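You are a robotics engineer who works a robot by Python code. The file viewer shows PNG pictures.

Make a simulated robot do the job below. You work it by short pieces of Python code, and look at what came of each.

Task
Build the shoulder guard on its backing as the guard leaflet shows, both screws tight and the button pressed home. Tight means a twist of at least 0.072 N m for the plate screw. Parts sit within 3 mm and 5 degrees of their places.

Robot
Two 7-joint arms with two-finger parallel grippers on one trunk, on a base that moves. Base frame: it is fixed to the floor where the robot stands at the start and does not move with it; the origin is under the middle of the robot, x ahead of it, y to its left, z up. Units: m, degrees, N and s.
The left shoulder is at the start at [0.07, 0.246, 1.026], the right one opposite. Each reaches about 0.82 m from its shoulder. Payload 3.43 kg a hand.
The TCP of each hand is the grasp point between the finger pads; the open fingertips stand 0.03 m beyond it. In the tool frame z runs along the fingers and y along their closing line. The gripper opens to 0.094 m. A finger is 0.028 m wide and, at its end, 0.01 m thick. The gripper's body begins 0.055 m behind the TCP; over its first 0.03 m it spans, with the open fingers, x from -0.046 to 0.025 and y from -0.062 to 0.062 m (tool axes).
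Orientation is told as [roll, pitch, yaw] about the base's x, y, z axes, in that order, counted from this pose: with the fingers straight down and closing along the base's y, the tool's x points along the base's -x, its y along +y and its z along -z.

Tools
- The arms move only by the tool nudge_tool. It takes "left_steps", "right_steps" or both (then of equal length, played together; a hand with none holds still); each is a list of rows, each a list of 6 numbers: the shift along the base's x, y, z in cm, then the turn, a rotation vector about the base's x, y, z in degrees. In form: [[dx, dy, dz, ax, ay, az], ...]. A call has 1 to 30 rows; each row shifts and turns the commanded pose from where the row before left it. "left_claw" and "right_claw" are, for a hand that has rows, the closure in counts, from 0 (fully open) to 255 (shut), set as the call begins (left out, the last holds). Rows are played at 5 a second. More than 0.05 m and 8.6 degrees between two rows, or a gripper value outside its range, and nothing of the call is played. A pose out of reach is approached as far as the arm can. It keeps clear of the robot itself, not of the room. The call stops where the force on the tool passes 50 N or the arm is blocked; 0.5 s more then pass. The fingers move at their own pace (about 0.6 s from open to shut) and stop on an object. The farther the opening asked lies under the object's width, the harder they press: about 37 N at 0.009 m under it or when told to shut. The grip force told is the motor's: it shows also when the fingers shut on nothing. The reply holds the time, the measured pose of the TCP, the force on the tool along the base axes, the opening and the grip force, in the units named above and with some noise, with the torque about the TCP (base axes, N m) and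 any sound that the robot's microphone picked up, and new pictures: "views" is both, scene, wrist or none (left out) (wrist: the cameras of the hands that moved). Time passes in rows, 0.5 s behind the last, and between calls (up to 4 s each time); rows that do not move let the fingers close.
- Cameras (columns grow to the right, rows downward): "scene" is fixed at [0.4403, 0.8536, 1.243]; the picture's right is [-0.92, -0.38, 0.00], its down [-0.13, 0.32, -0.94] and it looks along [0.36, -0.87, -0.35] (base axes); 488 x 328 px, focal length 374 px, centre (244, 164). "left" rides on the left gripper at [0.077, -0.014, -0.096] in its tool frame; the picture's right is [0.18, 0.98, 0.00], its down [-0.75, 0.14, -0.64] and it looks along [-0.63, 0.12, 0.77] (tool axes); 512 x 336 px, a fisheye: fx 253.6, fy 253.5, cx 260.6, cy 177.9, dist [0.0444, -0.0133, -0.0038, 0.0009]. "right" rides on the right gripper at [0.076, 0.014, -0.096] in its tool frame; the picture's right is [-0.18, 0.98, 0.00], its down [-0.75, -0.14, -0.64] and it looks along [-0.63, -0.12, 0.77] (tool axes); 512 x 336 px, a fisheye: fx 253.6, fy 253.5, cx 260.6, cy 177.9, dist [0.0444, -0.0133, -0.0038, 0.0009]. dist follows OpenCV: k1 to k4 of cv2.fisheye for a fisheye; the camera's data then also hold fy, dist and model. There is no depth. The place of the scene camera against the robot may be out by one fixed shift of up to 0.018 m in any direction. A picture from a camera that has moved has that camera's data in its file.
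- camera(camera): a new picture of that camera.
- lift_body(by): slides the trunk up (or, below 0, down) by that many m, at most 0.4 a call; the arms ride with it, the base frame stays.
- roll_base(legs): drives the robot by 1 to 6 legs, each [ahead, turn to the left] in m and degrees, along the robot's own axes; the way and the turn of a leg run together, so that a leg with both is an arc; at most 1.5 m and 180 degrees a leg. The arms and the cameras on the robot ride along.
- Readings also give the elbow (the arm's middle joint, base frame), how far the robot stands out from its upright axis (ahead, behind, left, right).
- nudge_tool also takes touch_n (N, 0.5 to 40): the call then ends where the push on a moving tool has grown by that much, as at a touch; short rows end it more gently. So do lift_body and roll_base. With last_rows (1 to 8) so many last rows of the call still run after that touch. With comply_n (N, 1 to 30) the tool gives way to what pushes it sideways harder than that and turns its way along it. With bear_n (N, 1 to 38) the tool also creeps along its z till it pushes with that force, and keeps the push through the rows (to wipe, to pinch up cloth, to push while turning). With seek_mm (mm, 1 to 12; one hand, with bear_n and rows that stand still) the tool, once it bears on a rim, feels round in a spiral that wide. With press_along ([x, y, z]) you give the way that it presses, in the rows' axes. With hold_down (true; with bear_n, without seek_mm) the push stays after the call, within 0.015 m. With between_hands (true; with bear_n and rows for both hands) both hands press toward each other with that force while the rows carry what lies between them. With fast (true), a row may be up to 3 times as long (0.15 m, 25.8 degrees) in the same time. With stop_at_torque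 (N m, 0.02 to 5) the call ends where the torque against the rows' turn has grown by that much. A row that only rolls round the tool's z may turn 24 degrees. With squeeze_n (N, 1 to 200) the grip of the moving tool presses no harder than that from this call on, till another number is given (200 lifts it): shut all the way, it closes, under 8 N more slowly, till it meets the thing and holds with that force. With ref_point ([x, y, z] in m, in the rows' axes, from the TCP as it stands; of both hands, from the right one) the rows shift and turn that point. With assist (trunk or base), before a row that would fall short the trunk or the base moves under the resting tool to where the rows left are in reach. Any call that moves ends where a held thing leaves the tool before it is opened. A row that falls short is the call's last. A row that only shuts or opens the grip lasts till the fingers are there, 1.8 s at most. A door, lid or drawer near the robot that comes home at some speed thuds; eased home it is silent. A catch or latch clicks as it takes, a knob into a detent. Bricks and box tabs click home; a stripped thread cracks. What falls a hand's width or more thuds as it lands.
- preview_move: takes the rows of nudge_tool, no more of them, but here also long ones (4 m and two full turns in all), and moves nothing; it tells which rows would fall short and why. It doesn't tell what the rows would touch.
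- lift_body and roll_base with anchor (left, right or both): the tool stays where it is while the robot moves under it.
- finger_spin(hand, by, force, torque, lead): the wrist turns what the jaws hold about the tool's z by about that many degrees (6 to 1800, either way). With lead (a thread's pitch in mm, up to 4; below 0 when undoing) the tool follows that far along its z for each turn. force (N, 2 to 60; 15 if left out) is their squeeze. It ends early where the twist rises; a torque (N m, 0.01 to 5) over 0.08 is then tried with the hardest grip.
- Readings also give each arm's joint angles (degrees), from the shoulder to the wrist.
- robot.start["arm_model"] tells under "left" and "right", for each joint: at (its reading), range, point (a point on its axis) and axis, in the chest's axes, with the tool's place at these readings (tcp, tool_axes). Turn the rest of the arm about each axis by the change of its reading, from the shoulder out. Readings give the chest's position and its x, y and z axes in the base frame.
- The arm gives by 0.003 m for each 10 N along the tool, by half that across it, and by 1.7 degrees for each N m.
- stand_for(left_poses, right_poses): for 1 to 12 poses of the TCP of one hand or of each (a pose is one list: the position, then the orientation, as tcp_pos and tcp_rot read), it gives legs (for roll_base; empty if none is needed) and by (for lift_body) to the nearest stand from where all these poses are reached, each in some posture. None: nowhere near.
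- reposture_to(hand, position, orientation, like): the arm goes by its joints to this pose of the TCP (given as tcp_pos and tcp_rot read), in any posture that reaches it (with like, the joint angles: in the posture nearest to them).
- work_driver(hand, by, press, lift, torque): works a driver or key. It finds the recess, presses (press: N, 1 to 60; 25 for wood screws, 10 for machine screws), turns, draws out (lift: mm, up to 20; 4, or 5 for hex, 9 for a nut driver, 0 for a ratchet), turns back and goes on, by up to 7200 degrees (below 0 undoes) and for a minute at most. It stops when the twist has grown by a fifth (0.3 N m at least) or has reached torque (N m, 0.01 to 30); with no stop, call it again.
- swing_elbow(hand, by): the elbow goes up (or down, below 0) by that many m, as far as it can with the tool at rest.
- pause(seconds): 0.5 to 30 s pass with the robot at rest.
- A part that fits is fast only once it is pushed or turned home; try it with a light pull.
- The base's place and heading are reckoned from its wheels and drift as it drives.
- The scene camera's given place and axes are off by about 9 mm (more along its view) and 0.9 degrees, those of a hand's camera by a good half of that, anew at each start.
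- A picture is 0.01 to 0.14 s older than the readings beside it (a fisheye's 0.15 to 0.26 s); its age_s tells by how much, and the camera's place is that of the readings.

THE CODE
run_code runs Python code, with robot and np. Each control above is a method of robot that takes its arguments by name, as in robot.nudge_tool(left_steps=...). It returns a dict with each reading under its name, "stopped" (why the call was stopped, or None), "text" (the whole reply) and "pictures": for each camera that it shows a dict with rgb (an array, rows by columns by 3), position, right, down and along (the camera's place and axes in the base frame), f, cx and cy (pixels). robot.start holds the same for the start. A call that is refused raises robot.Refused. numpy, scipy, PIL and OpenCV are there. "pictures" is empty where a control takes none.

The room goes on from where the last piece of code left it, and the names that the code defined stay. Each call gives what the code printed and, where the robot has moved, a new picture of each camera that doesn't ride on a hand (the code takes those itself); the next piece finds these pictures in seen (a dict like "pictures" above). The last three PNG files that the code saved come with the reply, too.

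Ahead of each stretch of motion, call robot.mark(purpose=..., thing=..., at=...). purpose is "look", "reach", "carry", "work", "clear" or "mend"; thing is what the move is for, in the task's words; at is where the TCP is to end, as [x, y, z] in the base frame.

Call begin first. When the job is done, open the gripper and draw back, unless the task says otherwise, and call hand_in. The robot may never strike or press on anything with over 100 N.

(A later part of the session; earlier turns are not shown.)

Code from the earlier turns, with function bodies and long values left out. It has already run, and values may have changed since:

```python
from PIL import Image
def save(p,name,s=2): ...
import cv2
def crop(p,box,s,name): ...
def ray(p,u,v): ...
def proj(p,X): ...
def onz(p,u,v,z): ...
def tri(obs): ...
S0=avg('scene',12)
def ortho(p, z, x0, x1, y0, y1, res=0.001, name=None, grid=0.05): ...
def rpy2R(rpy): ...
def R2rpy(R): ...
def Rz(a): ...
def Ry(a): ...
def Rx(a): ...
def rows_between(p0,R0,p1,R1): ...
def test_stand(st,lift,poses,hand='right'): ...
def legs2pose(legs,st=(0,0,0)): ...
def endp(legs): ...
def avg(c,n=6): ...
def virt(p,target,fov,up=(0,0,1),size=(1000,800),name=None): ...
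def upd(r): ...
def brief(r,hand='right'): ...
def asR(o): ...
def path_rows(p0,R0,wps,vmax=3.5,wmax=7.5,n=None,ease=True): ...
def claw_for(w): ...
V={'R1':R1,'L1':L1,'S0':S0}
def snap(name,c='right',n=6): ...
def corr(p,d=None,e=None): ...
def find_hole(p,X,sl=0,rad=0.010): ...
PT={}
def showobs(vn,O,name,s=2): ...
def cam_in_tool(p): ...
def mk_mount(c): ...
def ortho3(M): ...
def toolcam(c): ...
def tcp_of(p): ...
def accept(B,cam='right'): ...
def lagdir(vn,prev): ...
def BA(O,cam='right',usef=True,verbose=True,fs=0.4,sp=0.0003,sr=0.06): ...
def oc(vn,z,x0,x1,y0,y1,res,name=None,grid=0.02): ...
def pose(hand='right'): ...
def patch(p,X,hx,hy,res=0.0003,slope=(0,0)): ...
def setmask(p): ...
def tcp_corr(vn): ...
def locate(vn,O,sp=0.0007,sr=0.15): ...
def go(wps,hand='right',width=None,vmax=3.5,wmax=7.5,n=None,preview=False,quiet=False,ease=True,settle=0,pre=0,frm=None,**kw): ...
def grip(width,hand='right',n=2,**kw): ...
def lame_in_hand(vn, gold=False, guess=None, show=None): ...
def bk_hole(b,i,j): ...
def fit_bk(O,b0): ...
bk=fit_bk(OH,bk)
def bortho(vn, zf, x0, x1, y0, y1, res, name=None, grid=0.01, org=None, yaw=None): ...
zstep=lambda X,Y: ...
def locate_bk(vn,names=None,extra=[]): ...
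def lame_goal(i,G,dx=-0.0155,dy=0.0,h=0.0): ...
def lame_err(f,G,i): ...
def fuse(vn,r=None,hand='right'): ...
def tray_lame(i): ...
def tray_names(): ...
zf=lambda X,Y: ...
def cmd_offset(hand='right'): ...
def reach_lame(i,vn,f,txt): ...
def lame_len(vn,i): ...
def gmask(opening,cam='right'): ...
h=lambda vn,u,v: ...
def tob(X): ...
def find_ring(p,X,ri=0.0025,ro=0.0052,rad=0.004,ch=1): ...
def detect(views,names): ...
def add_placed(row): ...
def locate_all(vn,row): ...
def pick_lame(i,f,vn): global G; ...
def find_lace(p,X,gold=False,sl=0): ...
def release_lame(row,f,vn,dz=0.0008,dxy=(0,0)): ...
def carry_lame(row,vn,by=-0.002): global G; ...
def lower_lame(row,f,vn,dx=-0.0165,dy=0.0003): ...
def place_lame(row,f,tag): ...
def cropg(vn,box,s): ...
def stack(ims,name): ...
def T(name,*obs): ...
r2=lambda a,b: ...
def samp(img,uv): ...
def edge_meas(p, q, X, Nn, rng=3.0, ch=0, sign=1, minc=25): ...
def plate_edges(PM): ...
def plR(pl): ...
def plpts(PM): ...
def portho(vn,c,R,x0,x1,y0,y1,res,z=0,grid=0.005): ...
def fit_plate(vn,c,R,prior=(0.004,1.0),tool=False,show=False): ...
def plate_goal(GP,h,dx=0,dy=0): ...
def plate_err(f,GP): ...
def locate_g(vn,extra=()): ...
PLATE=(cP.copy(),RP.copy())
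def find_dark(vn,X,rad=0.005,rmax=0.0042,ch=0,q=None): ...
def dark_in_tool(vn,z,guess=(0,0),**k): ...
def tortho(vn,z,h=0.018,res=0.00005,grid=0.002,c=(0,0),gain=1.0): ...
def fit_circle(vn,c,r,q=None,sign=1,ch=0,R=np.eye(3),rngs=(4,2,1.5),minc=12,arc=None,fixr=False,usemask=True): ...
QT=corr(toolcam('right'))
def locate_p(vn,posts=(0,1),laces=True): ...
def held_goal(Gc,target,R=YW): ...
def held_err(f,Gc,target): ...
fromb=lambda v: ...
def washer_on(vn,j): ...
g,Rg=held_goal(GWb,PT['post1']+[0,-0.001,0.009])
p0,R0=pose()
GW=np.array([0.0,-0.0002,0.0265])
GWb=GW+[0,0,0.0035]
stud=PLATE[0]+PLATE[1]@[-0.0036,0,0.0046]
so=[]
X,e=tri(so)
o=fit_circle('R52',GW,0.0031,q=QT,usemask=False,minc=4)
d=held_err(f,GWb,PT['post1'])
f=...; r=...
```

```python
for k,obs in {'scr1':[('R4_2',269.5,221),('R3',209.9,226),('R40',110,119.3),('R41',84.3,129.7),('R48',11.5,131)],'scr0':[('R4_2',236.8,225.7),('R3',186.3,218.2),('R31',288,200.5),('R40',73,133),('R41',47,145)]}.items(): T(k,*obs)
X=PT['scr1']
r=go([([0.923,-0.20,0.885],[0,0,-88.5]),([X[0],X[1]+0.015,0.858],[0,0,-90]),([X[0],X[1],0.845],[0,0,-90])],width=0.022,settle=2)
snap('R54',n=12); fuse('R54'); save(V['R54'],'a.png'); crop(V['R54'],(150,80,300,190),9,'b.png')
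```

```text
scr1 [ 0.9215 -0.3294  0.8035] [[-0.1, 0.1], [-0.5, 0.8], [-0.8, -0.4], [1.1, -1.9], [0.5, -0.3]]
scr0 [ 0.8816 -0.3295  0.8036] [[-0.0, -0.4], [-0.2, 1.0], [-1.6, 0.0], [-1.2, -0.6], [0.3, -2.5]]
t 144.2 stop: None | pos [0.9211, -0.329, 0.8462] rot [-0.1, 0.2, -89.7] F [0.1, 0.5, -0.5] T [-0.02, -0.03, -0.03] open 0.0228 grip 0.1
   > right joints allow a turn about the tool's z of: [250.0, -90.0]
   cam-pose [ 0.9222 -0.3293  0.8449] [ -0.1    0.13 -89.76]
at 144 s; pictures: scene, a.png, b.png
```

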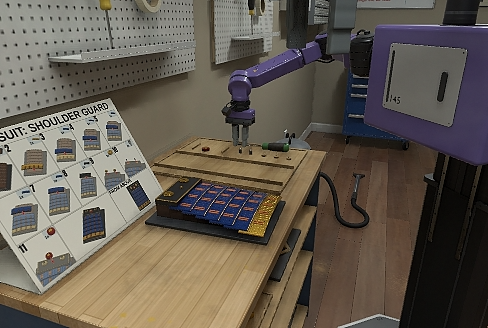

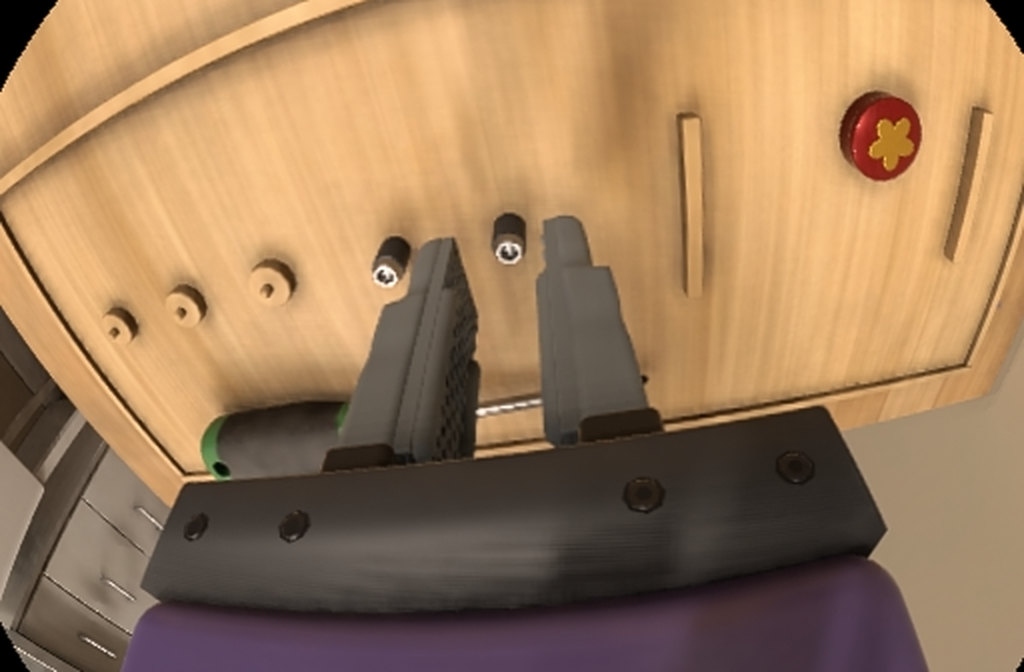

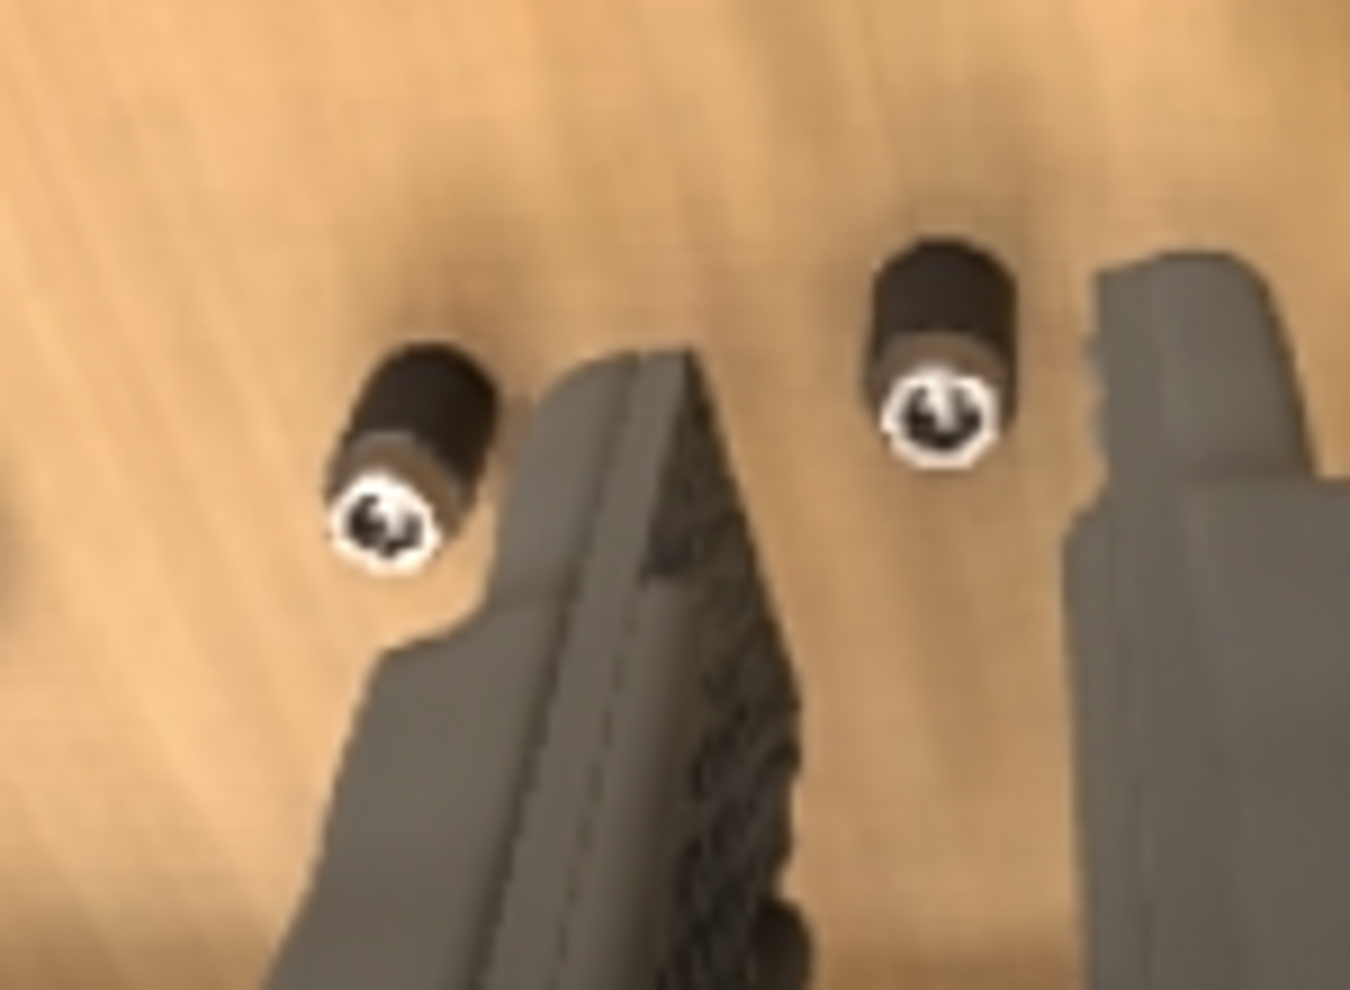

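```python
q=corr(V['R54']); c9=lambda a,b:(150+a/9-.5,80+b/9-.5)
zf0=0.7877
for nm,(bn,tn,hn,hf,hl,hr,sl,sr) in {'scr1':((940,236),(941,333),(940,365),(940,470),(882,415),(1000,415),(868,385),(1017,385))}.items():
    B0=onz(q,*c9(*bn),zf0); print('base near',B0)
    for z in (0.797,0.799,0.801,0.803,0.805,0.807):
        print(z,'topnear',onz(q,*c9(*tn),z).round(4),'headnear',onz(q,*c9(*hn),z).round(4),'headfar',onz(q,*c9(*hf),z).round(4),'w head',round(np.linalg.norm(onz(q,*c9(*hl),z)-onz(q,*c9(*hr),z)),4),'w sleeve',round(np.linalg.norm(onz(q,*c9(*sl),z)-onz(q,*c9(*sr),z)),4))
stack([cropg('R40',(60,95,135,145),9),cropg('R41',(35,100,110,155),9)],'a.png')
stack([cropg('R17',(425,205,455,235),16),cropg('R31',(273,180,303,210),16),cropg('R48',(0,108,35,140),16)],'b.png')
```

```text
base near [ 0.92262732 -0.32329129  0.7877    ]
0.797 topnear [ 0.9222 -0.3265  0.797 ] headnear [ 0.9216 -0.329   0.797 ] headfar [ 0.9199 -0.3374  0.797 ] w head 0.0084 w sleeve 0.0105
0.799 topnear [ 0.9224 -0.3256  0.799 ] headnear [ 0.9219 -0.328   0.799 ] headfar [ 0.9202 -0.3363  0.799 ] w head 0.0083 w sleeve 0.0104
0.801 topnear [ 0.9227 -0.3246  0.801 ] headnear [ 0.9221 -0.327   0.801 ] headfar [ 0.9204 -0.3352  0.801 ] w head 0.0082 w sleeve 0.0102
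0.803 topnear [ 0.9229 -0.3236  0.803 ] headnear [ 0.9223 -0.326   0.803 ] headfar [ 0.9207 -0.334   0.803 ] w head 0.0081 w sleeve 0.0101
0.805 topnear [ 0.9231 -0.3226  0.805 ] headnear [ 0.9226 -0.325   0.805 ] headfar [ 0.921  -0.3329  0.805 ] w head 0.0079 w sleeve 0.01
0.807 topnear [ 0.9233 -0.3217  0.807 ] headnear [ 0.9228 -0.324   0.807 ] headfar [ 0.9212 -0.3318  0.807 ] w head 0.0078 w sleeve 0.0098
at 144 s; pictures: a.png, b.png
```

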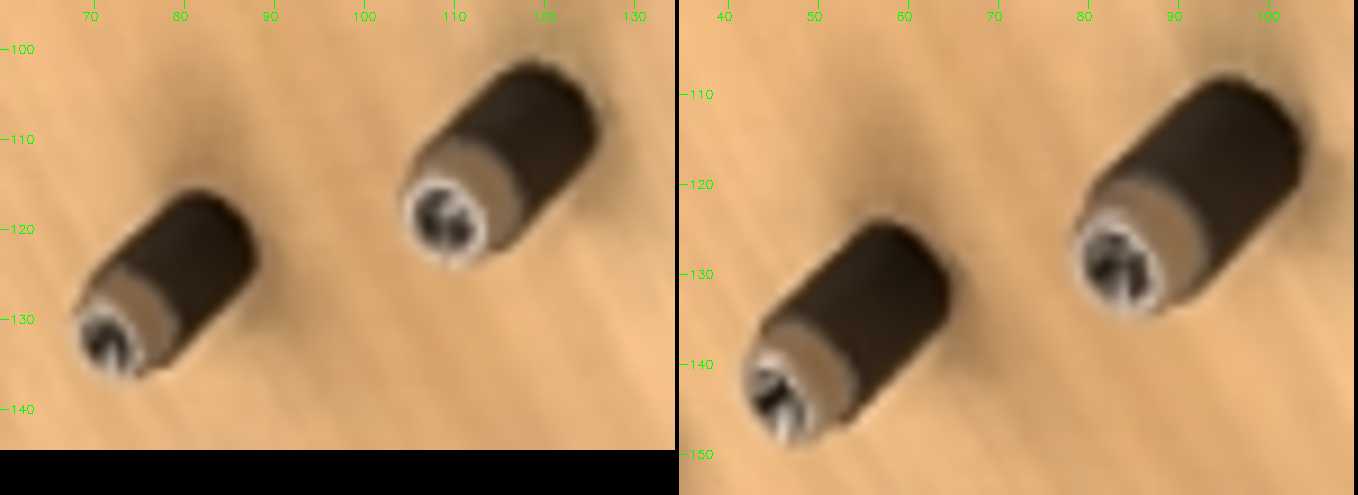

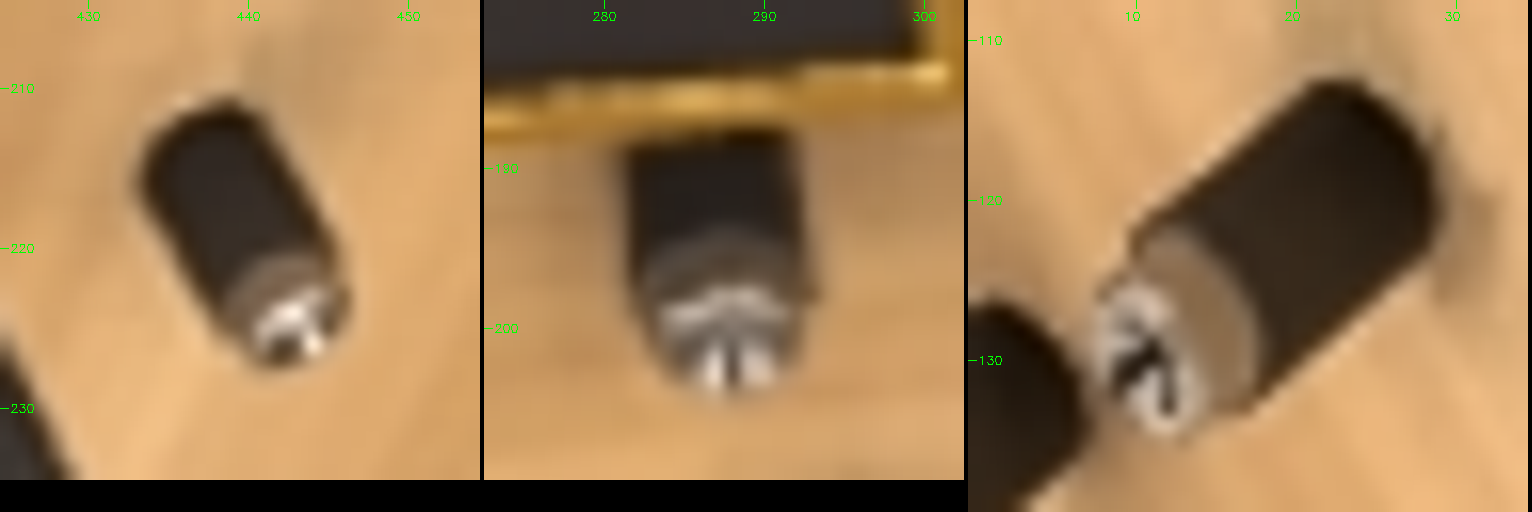

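```python
blue=lambda im: im[...,2]
def head_fit(vn,X,q=None,**k):
    return fit_circle(vn,X,0.004,q=q,sign=-1,ch=2,minc=12,rngs=(3,2,1.5),**k)
H={}
for nm,X in (('scr1',[0.9219,-0.3283,0.8063]),('scr0',[0.8819,-0.3287,0.8063])):
    o=head_fit('R54',X,usemask=False); print(nm,o); H[nm]=o[0]
print('sep',np.linalg.norm(H['scr1']-H['scr0']))
f=tcp_corr('R54'); print(f[0])
# side views for the heights
for vn in ('R40','R41'):
    for nm,x in (('scr1',0.9217),('scr0',0.8817)):
        o=head_fit(vn,[x,-0.3287,0.8063],usemask=False); print(vn,nm,o)
def draw_cyl(vn,c,levels,box,s=14,q=None):
    im=np.array(Image.fromarray(V[vn]['rgb']).crop(box).resize(((box[2]-box[0])*s,(box[3]-box[1])*s),Image.BICUBIC)); q=q or corr(V[vn]); a=np.linspace(0,2*np.pi,40)
    for z,rr in levels:
        uv=proj(q,np.stack([c[0]+rr*np.cos(a),c[1]+rr*np.sin(a),z+0*a],1))
        for u in uv: cv2.circle(im,tuple(int(x) for x in (u-box[:2]+.5)*s),1,(0,255,0),-1)
    return im
lv=[(0.7877,0.005),(0.8036,0.0049),(0.8063,0.004)]
stack([draw_cyl('R54',H['scr1'],lv,(240,100,270,138)),draw_cyl('R54',H['scr0'],lv,(180,112,212,150)),draw_cyl('R41',head_fit('R41',[0.9217,-0.3287,0.8063],usemask=False)[0],lv,(74,102,110,140))],'a.png')
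```

```text
scr1 (array([ 0.92194567, -0.32836754,  0.8063    ]), np.float64(0.003872670956911925), 36, 0.17998159163138164)
scr0 (array([ 0.88197997, -0.32871384,  0.8063    ]), np.float64(0.003919508025627111), 36, 0.19405829467149635)
sep 0.03996720551307759
[ 0.92167264 -0.32917519  0.84552726]
R40 scr1 (array([ 0.92322558, -0.3285874 ,  0.8063    ]), np.float64(0.003944358642706552), 35, 0.3092136796905937)
R40 scr0 (array([ 0.88680636, -0.32689783,  0.8063    ]), np.float64(0.0012282318189872493), 30, 0.39969801666130245)
R41 scr1 (array([ 0.92178122, -0.32881525,  0.8063    ]), np.float64(0.003959735310235588), 36, 0.44415175336060964)
R41 scr0 (array([ 0.88108154, -0.32658843,  0.8063    ]), np.float64(0.004983912655001034), 14, 0.5467008869997941)
at 144 s; pictures: a.png
```

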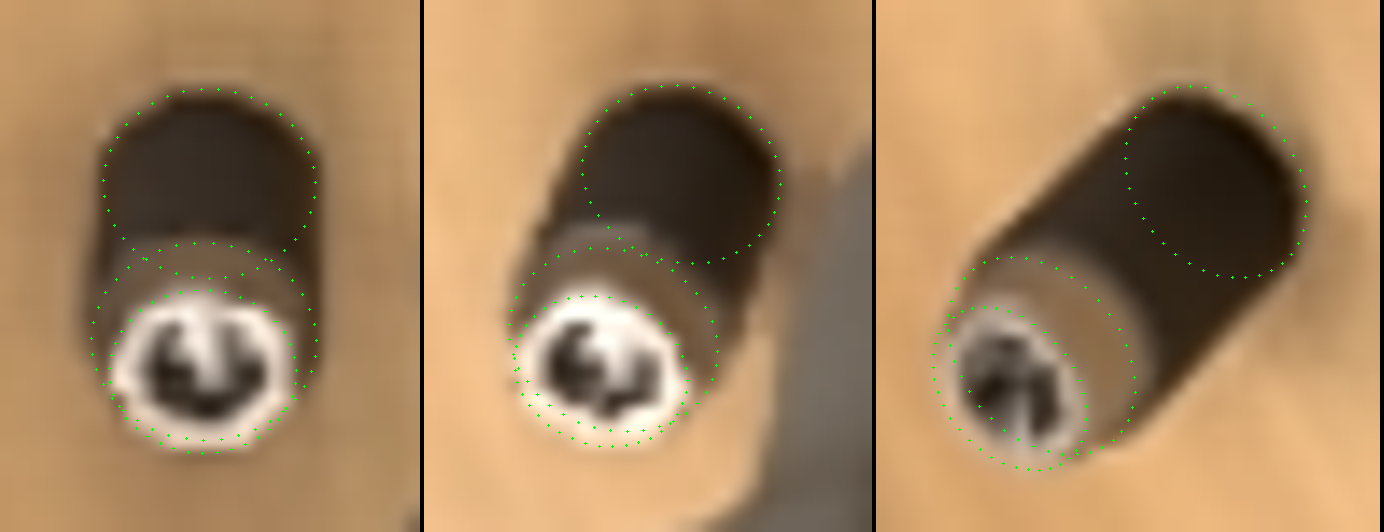

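```python
S1=H['scr1'].copy(); S0_=H['scr0'].copy()
r=go([([S1[0],S1[1],0.8333],[0,0,-90])],frm=f,width=0.016,n=3,ease=False,settle=2)
snap('R55',n=12); fuse('R55'); crop(V['R55'],(150,90,300,200),9,'a.png')
def two_heads(vn,g1,g0):
    # both heads in the tool frame; depth from their known distance
    out=None; z=g1[2]
    for it in range(2):
        a=fit_circle(vn,[g1[0],g1[1],z],0.0039,q=QT,sign=-1,ch=2,minc=10,rngs=(4,2,1.5),usemask=False); b=fit_circle(vn,[g0[0],g0[1],z],0.0039,q=QT,sign=-1,ch=2,minc=10,rngs=(4,2,1.5),usemask=False)
        print(a,b); sc=0.03997/np.linalg.norm(a[0]-b[0]); P0=QT['position']; g1=P0+(a[0]-P0)*sc; g0=P0+(b[0]-P0)*sc; z=g1[2]
    return g1,g0
f=tcp_corr('R55'); g1,g0=two_heads('R55',f[1].T@(S1-f[0]),f[1].T@(S0_-f[0])); print(g1*1e3,g0*1e3)
```

```text
t 145.3 stop: None | pos [0.9212, -0.3288, 0.8331] rot [-0.1, 0.2, -89.7] F [-0.5, 0.0, 0.2] T [-0.02, -0.01, 0.02] open 0.0154 grip 0.0
   > right joints allow a turn about the tool's z of: [250.0, -100.0]
   cam-pose [ 0.9229 -0.3293  0.8325] [ -0.12   0.13 -89.75]
(array([1.11261255e-03, 6.21767074e-05, 2.64863820e-02]), np.float64(0.004046205441830448), 27, 0.3418151781879677) (array([ 0.00097225, -0.03929973,  0.02648638]), np.float64(0.003787998554226129), 36, 0.33802558591490156)
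(array([-2.95236733e-06, -2.03349475e-04,  2.83699821e-02]), np.float64(0.004105120174445395), 27, 0.3423909470129079) (array([-0.0001427 , -0.0401748 ,  0.02836998]), np.float64(0.0038461980575165227), 36, 0.33900797940566113)
[ 1.40378780e-04 -2.02610579e-01  2.83647287e+01] [ -0.13960042 -40.1723663   28.36472875]
at 145 s; pictures: scene, a.png
```

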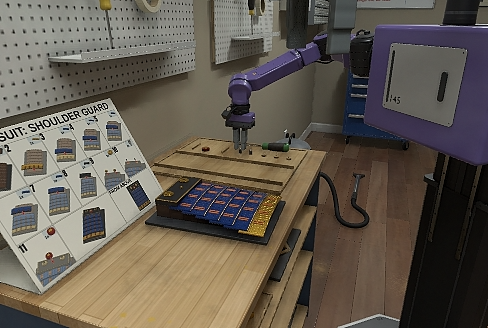

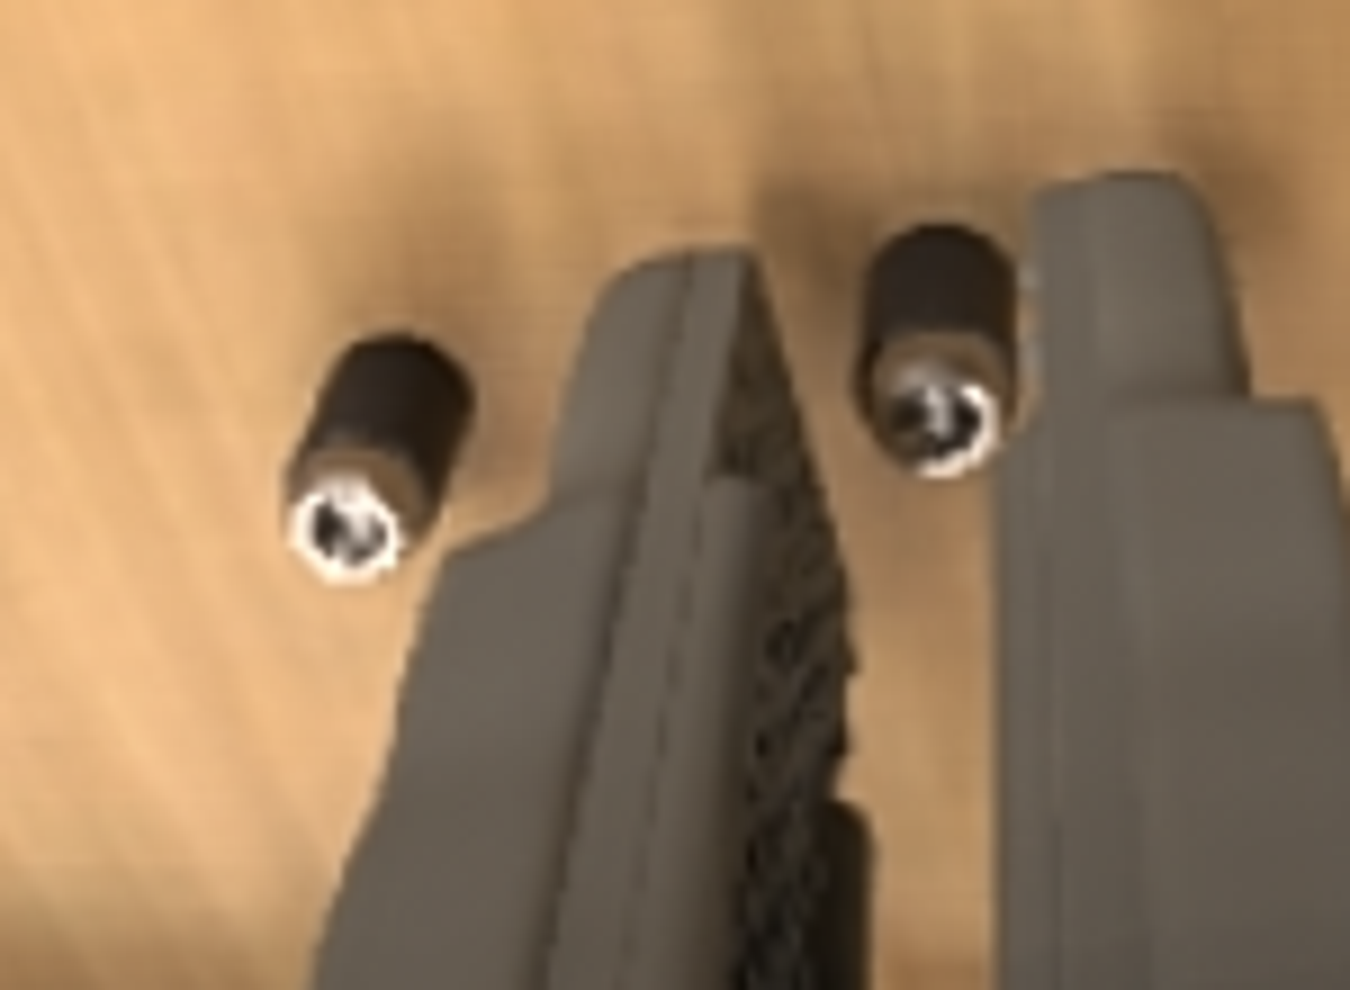

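```python
r=upd(robot.nudge_tool(right_steps=[[0]*6]*3,right_claw=255,squeeze_n=15)); brief(r)
snap('R56',n=12); fuse('R56'); crop(V['R56'],(160,100,290,180),10,'a.png')
```

```text
t 146.5 stop: None | pos [0.9218, -0.3275, 0.8344] rot [0.3, 0.4, -90.1] F [-0.4, 0.8, 0.5] T [0.01, -0.03, 0.01] open 0.008 grip 26.0
   > right joints allow a turn about the tool's z of: [250.0, -100.0]
at 147 s; pictures: scene, a.png
```

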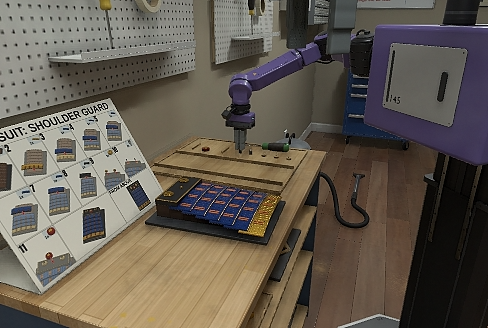

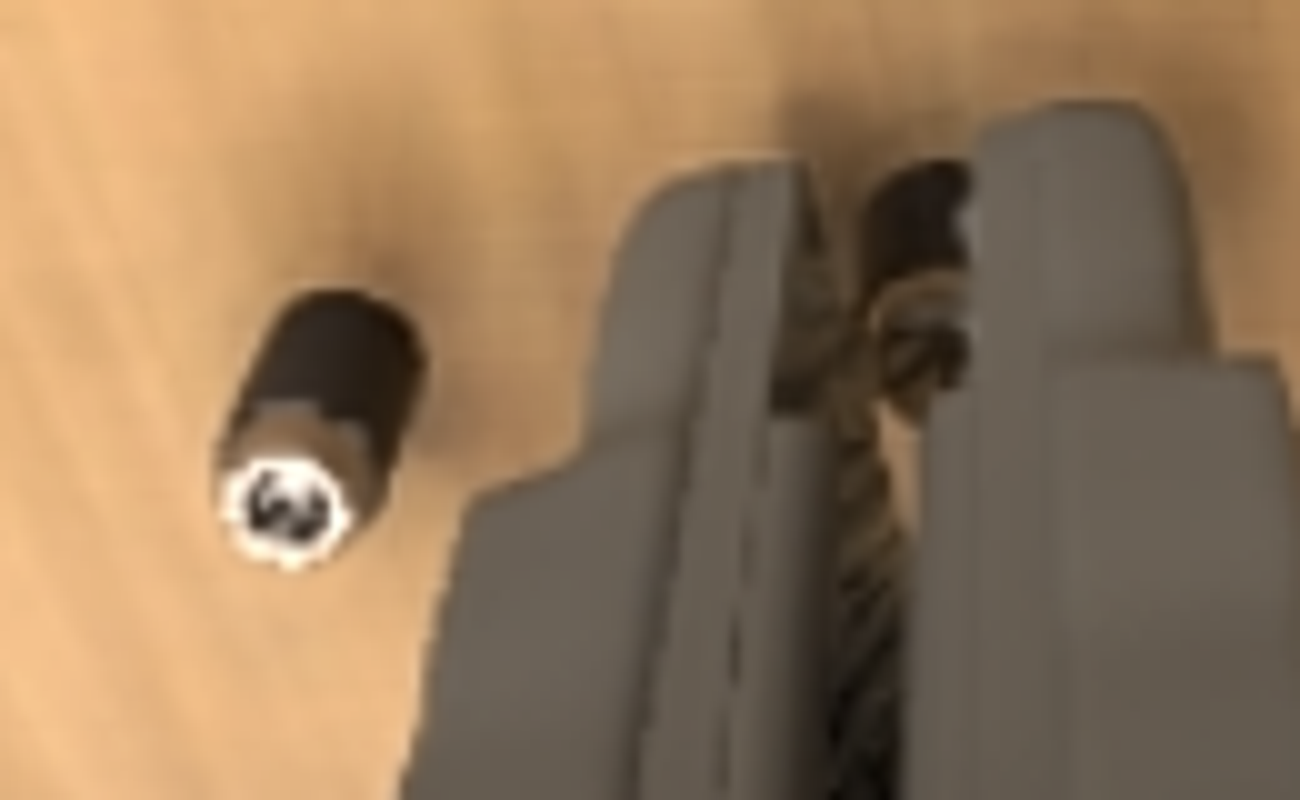

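```python
robot.mark(purpose='carry',thing='first screw',at=[0.921,0.157,0.882])
r=upd(robot.nudge_tool(right_steps=[[0,0,0.4,0,0,0],[0,0,0.7,0,0,0],[0,0,0.9,0,0,0],[0,0.1,1.0,0,0,0],[0,0.3,0.5,0,0,0],[0]*6])); brief(r)
snap('R57',n=16); fuse('R57'); snap('S57','scene',16)
im=np.clip(V['R57']['rgbf'][100:165,225:280]*1.5,0,255).astype(np.uint8); a=cv2.resize(im,None,fx=14,fy=14,interpolation=cv2.INTER_CUBIC)
stack([a,cropg('S57',(222,118,262,160),20)],'a.png'); save(V['R57'],'b.png')
```

```text
t 148.0 stop: None | pos [0.9221, -0.3239, 0.8684] rot [0.3, 0.4, -90.1] F [0.5, -0.6, -0.3] T [-0.01, 0.02, 0.0] open 0.008 grip 26.4
   > right joints allow a turn about the tool's z of: [250.0, -90.0]
at 148 s; pictures: scene, a.png, b.png
```

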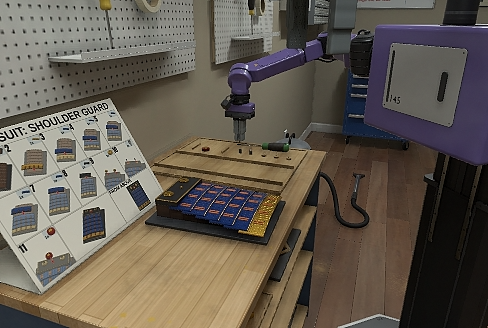

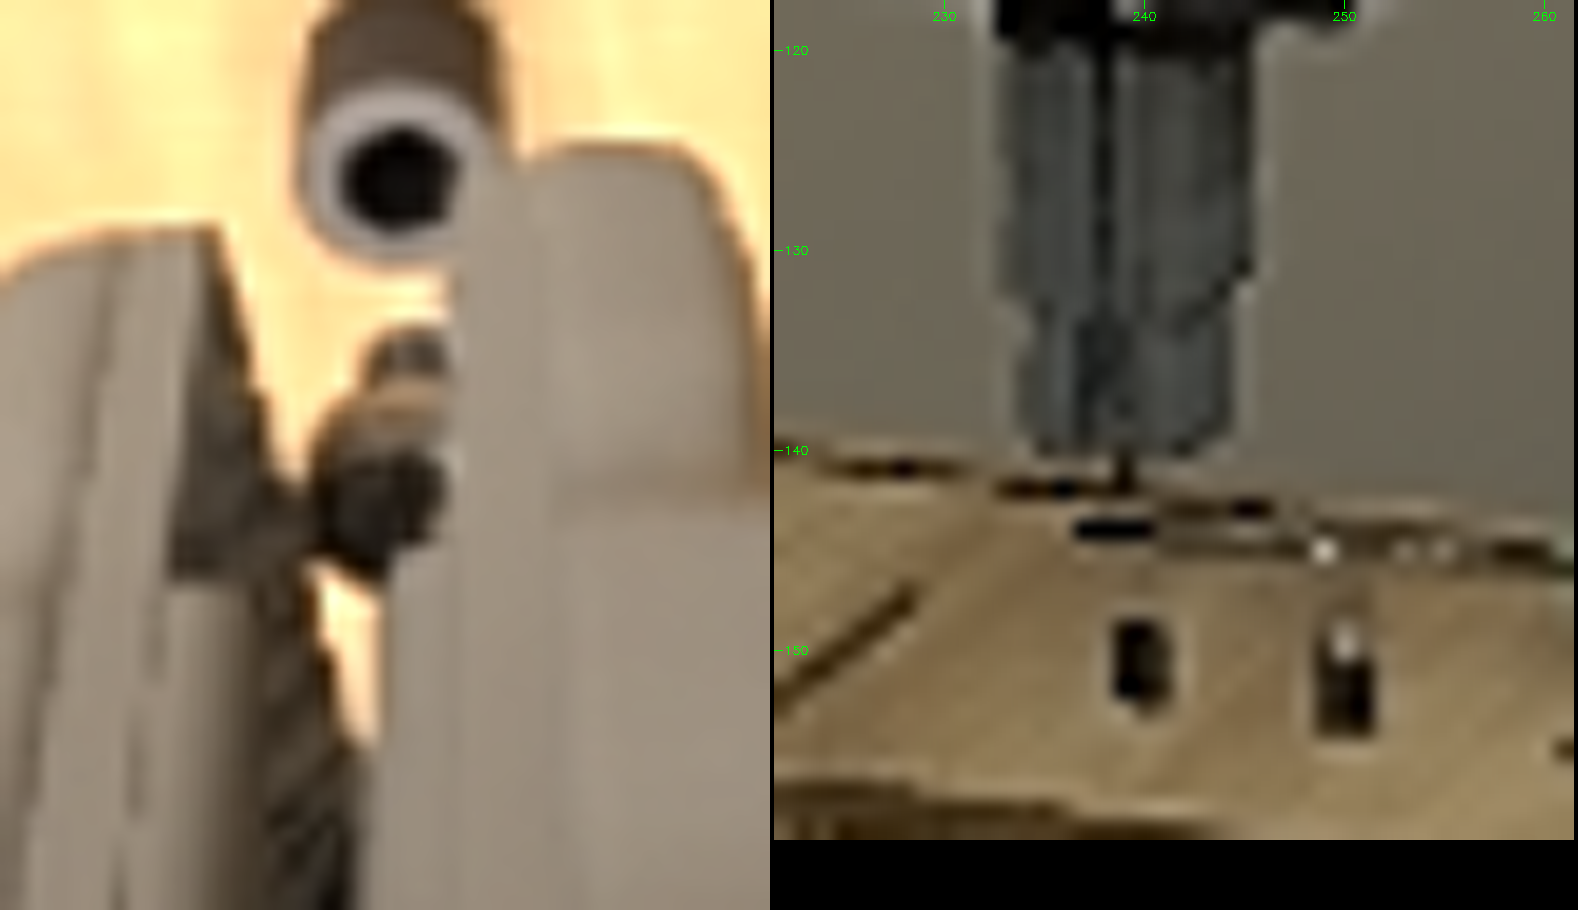

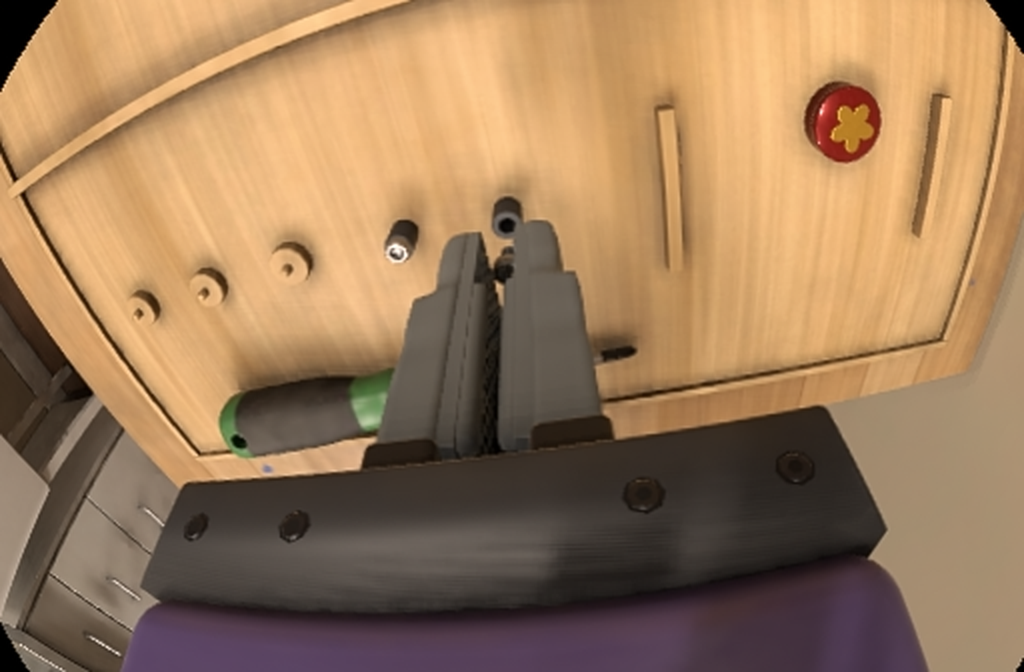

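```python
stack([tortho('R57',0.027,h=0.012,res=0.000035,gain=1.6),tortho('R57',0.031,h=0.012,res=0.000035,gain=1.6)],'a.png')
for nm,(a,b) in {'tip near':(412,323),'head near':(395,387),'head left':(310,490),'head far':(372,582),'shank left':(362,370)}.items():
    print(nm,[(z,(onz(QT,225+a/14-.5,100+b/14-.5,z)[:2]*1e3).round(2).tolist()) for z in (0.027,0.029,0.031,0.038,0.040,0.042)])
o=fit_circle('R57',[0.9219,-0.3284,0.803],0.0028,usemask=False,ch=2,minc=8); print(o); o=fit_circle('R57',[0.9219,-0.3284,0.803],0.005,usemask=False,ch=0,minc=8,arc=(150,330)); print(o)
```

```text
tip near [(0.027, [9.44, 2.29]), (0.029, [8.41, 2.05]), (0.031, [7.37, 1.8]), (0.038, [3.74, 0.95]), (0.04, [2.71, 0.71]), (0.042, [1.67, 0.46])]
head near [(0.027, [6.79, 1.06]), (0.029, [5.71, 0.8]), (0.031, [4.63, 0.53]), (0.038, [0.85, -0.39]), (0.04, [-0.23, -0.65]), (0.042, [-1.31, -0.92])]
head left [(0.027, [2.85, -3.23]), (0.029, [1.71, -3.57]), (0.031, [0.57, -3.9]), (0.038, [-3.44, -5.07]), (0.04, [-4.58, -5.4]), (0.042, [-5.73, -5.74])]
head far [(0.027, [-1.89, -1.72]), (0.029, [-3.11, -2.03]), (0.031, [-4.33, -2.34]), (0.038, [-8.61, -3.42]), (0.04, [-9.83, -3.73]), (0.042, [-11.05, -4.04])]
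shank left [(0.027, [7.79, -0.04]), (0.029, [6.72, -0.33]), (0.031, [5.66, -0.61]), (0.038, [1.94, -1.59]), (0.04, [0.88, -1.88]), (0.042, [-0.19, -2.16])]
(array([ 0.92156431, -0.32642935,  0.803     ]), np.float64(0.0028703360944445136), 36, 0.1674068584668956)
(array([ 0.92000147, -0.32706337,  0.803     ]), np.float64(0.0038705387656211778), 24, 0.4940216999716162)
at 148 s; pictures: a.png
```

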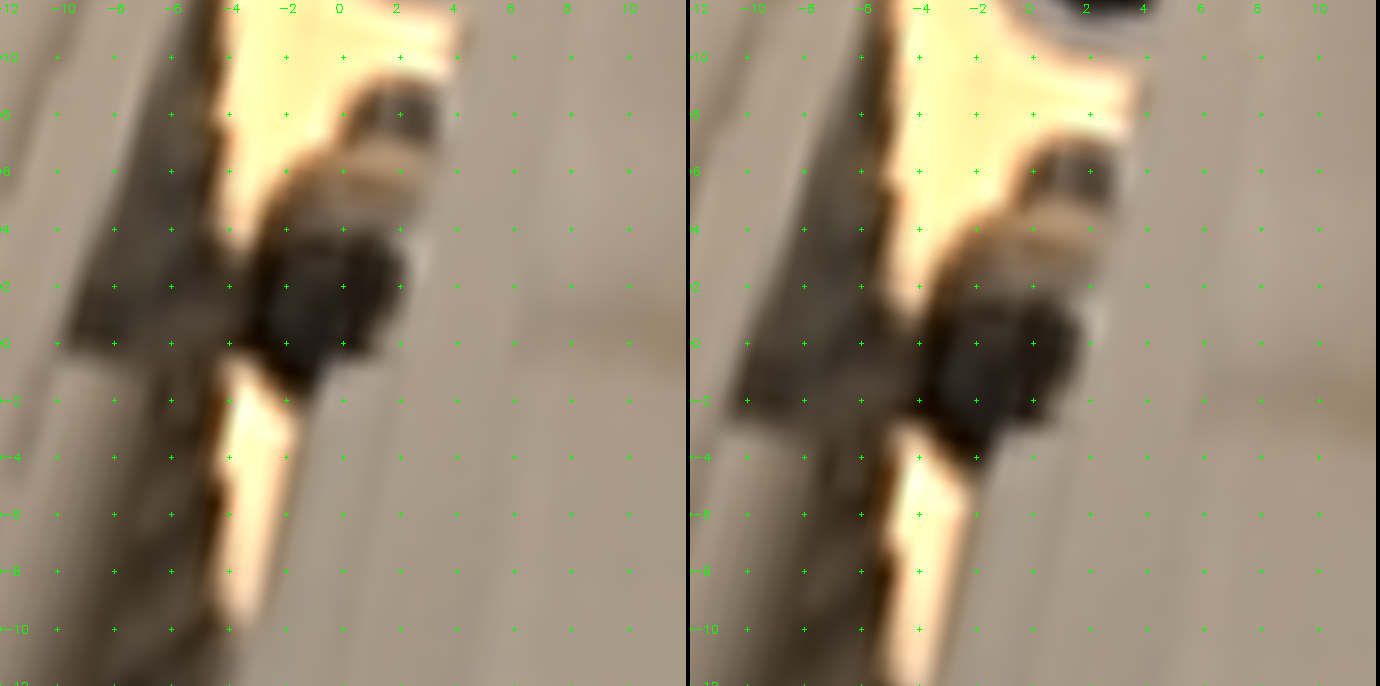

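```python
T('lf_br',('R30c',387.3,135),('R39',329,103),('R47',325,112.5),('R50',327.5,87),('R1',186,155))
Xb=PT['lf_br']; d=ray(S0,109.5+3,97.5+3.8); t=(Xb[1]-S0['position'][1])/d[1]; Xt=S0['position']+t*d; print('leaflet top right',Xt,'slope',np.degrees(np.arctan2(Xt[2]-Xb[2],Xt[0]-Xb[0])))
GS=np.array([0.0005,0.0,0.041])
WT=[PT['post0']+[0,0,0.0035],PT['post1']+[0,0,0.0035]]
g,Rg=held_goal(GS,WT[0]+[0,-0.002,0.007])
robot.mark(purpose='carry',thing='first screw',at=[float(v) for v in held_goal(GS,PT['post0'])[0]])
r=go([([0.922,-0.22,0.90],[0,0,-89]),(g+[0.0,-0.04,0.02],Rg),(g,Rg)],settle=2)
snap('R58',n=10); fuse('R58'); V['R58']['e'][1]+=0.002; crop(V['R58'],(160,30,340,210),6,'a.png')
f=locate_p('R58',posts=()); held_err(f,GS,WT[0])
```

```text
lf_br [0.9858 0.0758 0.7822] [[0.4, -3.6], [1.1, 10.8], [0.8, -0.9], [0.9, -3.7], [2.0, -0.8]]
leaflet top right [1.13560462 0.07580387 1.05351459] slope 61.092219106338334
t 151.7 stop: None | pos [0.9198, 0.1548, 0.8896] rot [0.0, -0.4, -86.1] F [0.6, -0.1, -0.5] T [-0.02, -0.03, 0.01] open 0.008 grip 26.9
   > right joints allow a turn about the tool's z of: [250.0, -120.0]
   cam-pose [0.9202 0.1554 0.8899] [-8.000e-02 -2.000e-01 -8.606e+01]
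locate R58 e [0.69 1.58 0.05] [-0.04  0.22 -0.05] edges [8, 10, 7] pts [] 15 rms 0.43
held vs target mm [-0.77 -0.35  6.28] rpy [ -0.3   -0.23 -86.11]
at 152 s; pictures: scene, a.png
```

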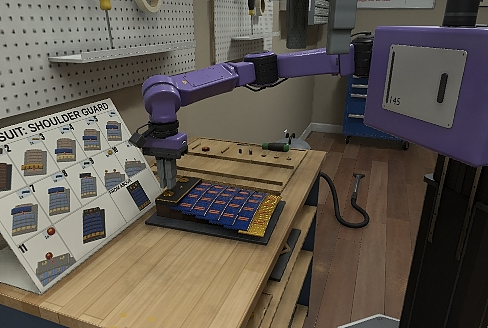

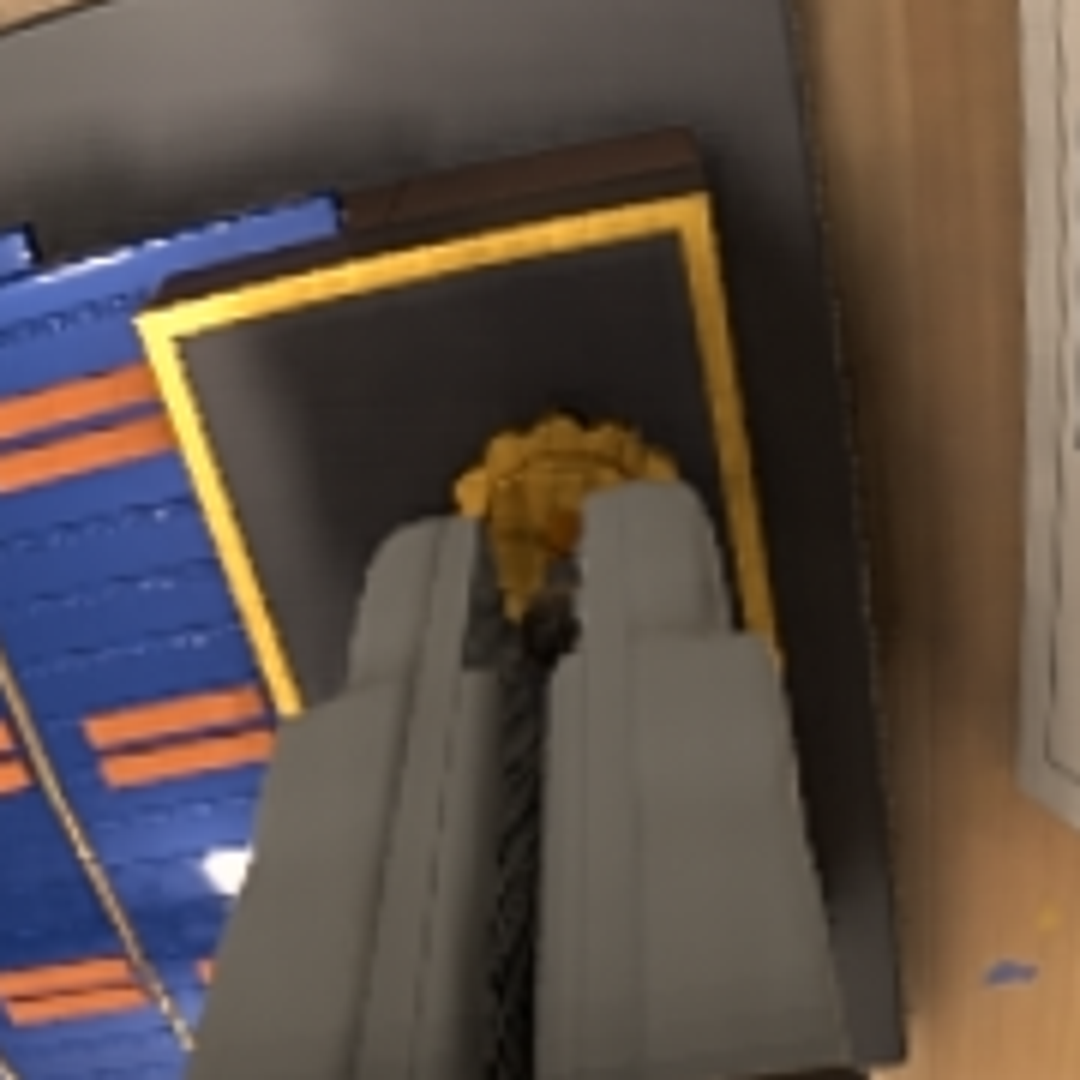

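```python
r=go([held_goal(GS,WT[0]+[0,0,0.0012])],frm=f,n=2,ease=False,settle=2)
snap('R59',n=10); fuse('R59'); V['R59']['e'][1]+=0.001
f=locate_p('R59',posts=()); d=held_err(f,GS,WT[0])
a=cv2.resize(np.clip(V['R59']['rgbf'][90:150,225:285]*1.6,0,255).astype(np.uint8),None,fx=14,fy=14,interpolation=cv2.INTER_CUBIC)
q=corr(V['R59']); an=np.linspace(0,2*np.pi,40)
for c,rr,col in ((WT[0]+Rz(bk[3])@[0.00015,0.00055,0],0.003,(0,255,0)),(WT[0]+Rz(bk[3])@[0.00015,0.00055,0],0.0095,(0,255,0)),(f[0]+f[1]@GS,0.002,(255,0,0))):
    for u in proj(q,c+rr*np.stack([np.cos(an),np.sin(an),0*an],1)): cv2.circle(a,tuple(int(x) for x in (u-[225,90]+.5)*14),1,col,-1)
Image.fromarray(a).save('a.png')
```

```text
t 152.5 stop: None | pos [0.9195, 0.1561, 0.8859] rot [0.0, -0.3, -86.1] F [-0.7, 1.5, 1.6] T [0.0, -0.01, 0.01] open 0.008 grip 26.3
   > right joints allow a turn about the tool's z of: [250.0, -120.0]
   cam-pose [0.919  0.1557 0.8855] [  0.    -0.33 -86.04]
locate R59 e [ 1.75  1.68 -0.3 ] [ 0.11  0.13 -0.06] edges [7, 10, 7] pts [] 15 rms 0.46
held vs target mm [-0.63  0.3   1.36] rpy [ -0.12  -0.21 -86.1 ]
at 153 s; pictures: scene, a.png
```

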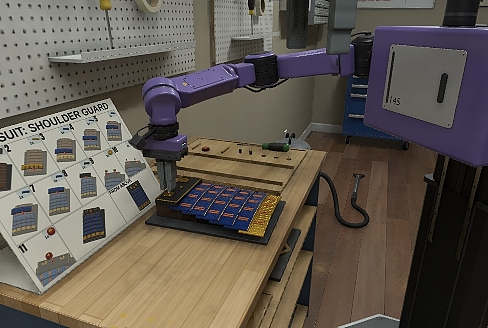

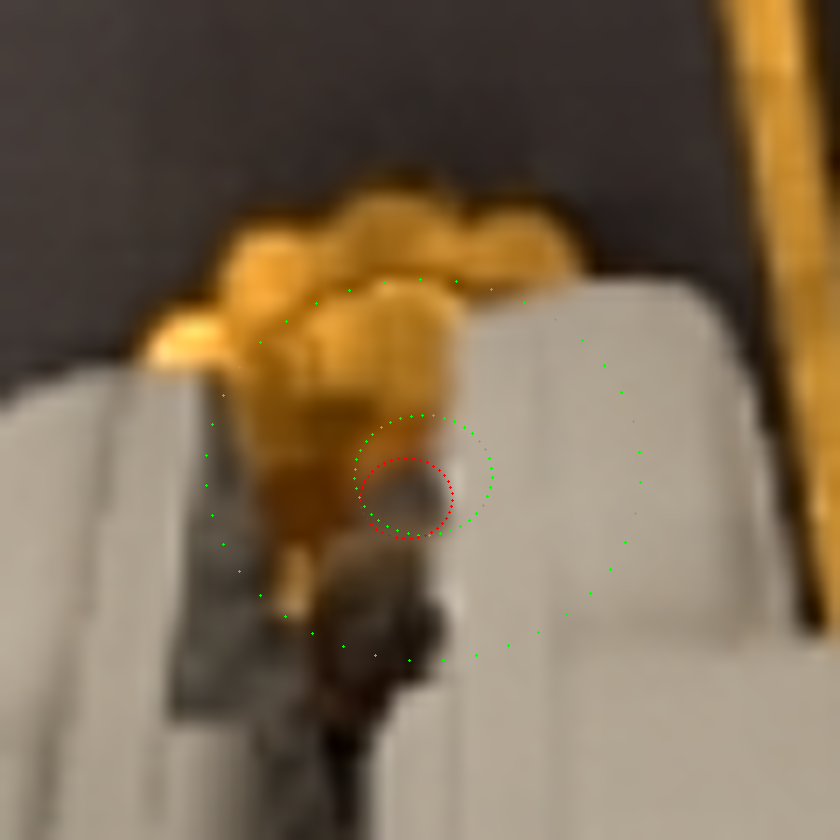

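```python
r=go([held_goal(GS,WT[0]+[0.0002,0,0.0020]),held_goal(GS,WT[0]+[0.0002,0,-0.0005]),held_goal(GS,WT[0]+[0.0002,0,-0.008])],frm=f,n=7,ease=False,touch_n=2.5)
def look_screw(vn,j,G_=None):
    G_=GS if G_ is None else G_
    snap(vn,n=10); fuse(vn); V[vn]['e'][1]+=0.001
    f=locate_p(vn,posts=()); d=held_err(f,G_,WT[j])
    a=cv2.resize(np.clip(V[vn]['rgbf'][90:160,220:290]*1.6,0,255).astype(np.uint8),None,fx=12,fy=12,interpolation=cv2.INTER_CUBIC)
    q=corr(V[vn]); an=np.linspace(0,2*np.pi,40)
    for c,rr,col in ((WT[j],0.003,(0,255,0)),(WT[j],0.0095,(0,255,0)),(f[0]+f[1]@G_,0.002,(255,0,0))):
        for u in proj(q,c+rr*np.stack([np.cos(an),np.sin(an),0*an],1)): cv2.circle(a,tuple(int(x) for x in (u-[220,90]+.5)*12),1,col,-1)
    Image.fromarray(a).save('a.png'); return f,d
f,d=look_screw('R60',0)
```

```text
t 154.2 stop: None | pos [0.9204, 0.156, 0.8786] rot [0.4, 0.4, -86.0] F [-0.6, -0.7, 2.3] T [-0.06, 0.0, -0.01] open 0.008 grip 26.8
   > right joints allow a turn about the tool's z of: [250.0, -120.0]
   cam-pose [0.9217 0.1542 0.8785] [  0.41   0.32 -85.99]
locate R60 e [-0.25  3.31  0.8 ] [ 0.1   0.18 -0.08] edges [4, 10, 7] pts [] 14 rms 0.48
held vs target mm [ 0.29  0.88 -4.57] rpy [  0.24   0.43 -86.07]
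at 154 s; pictures: scene, a.png
```

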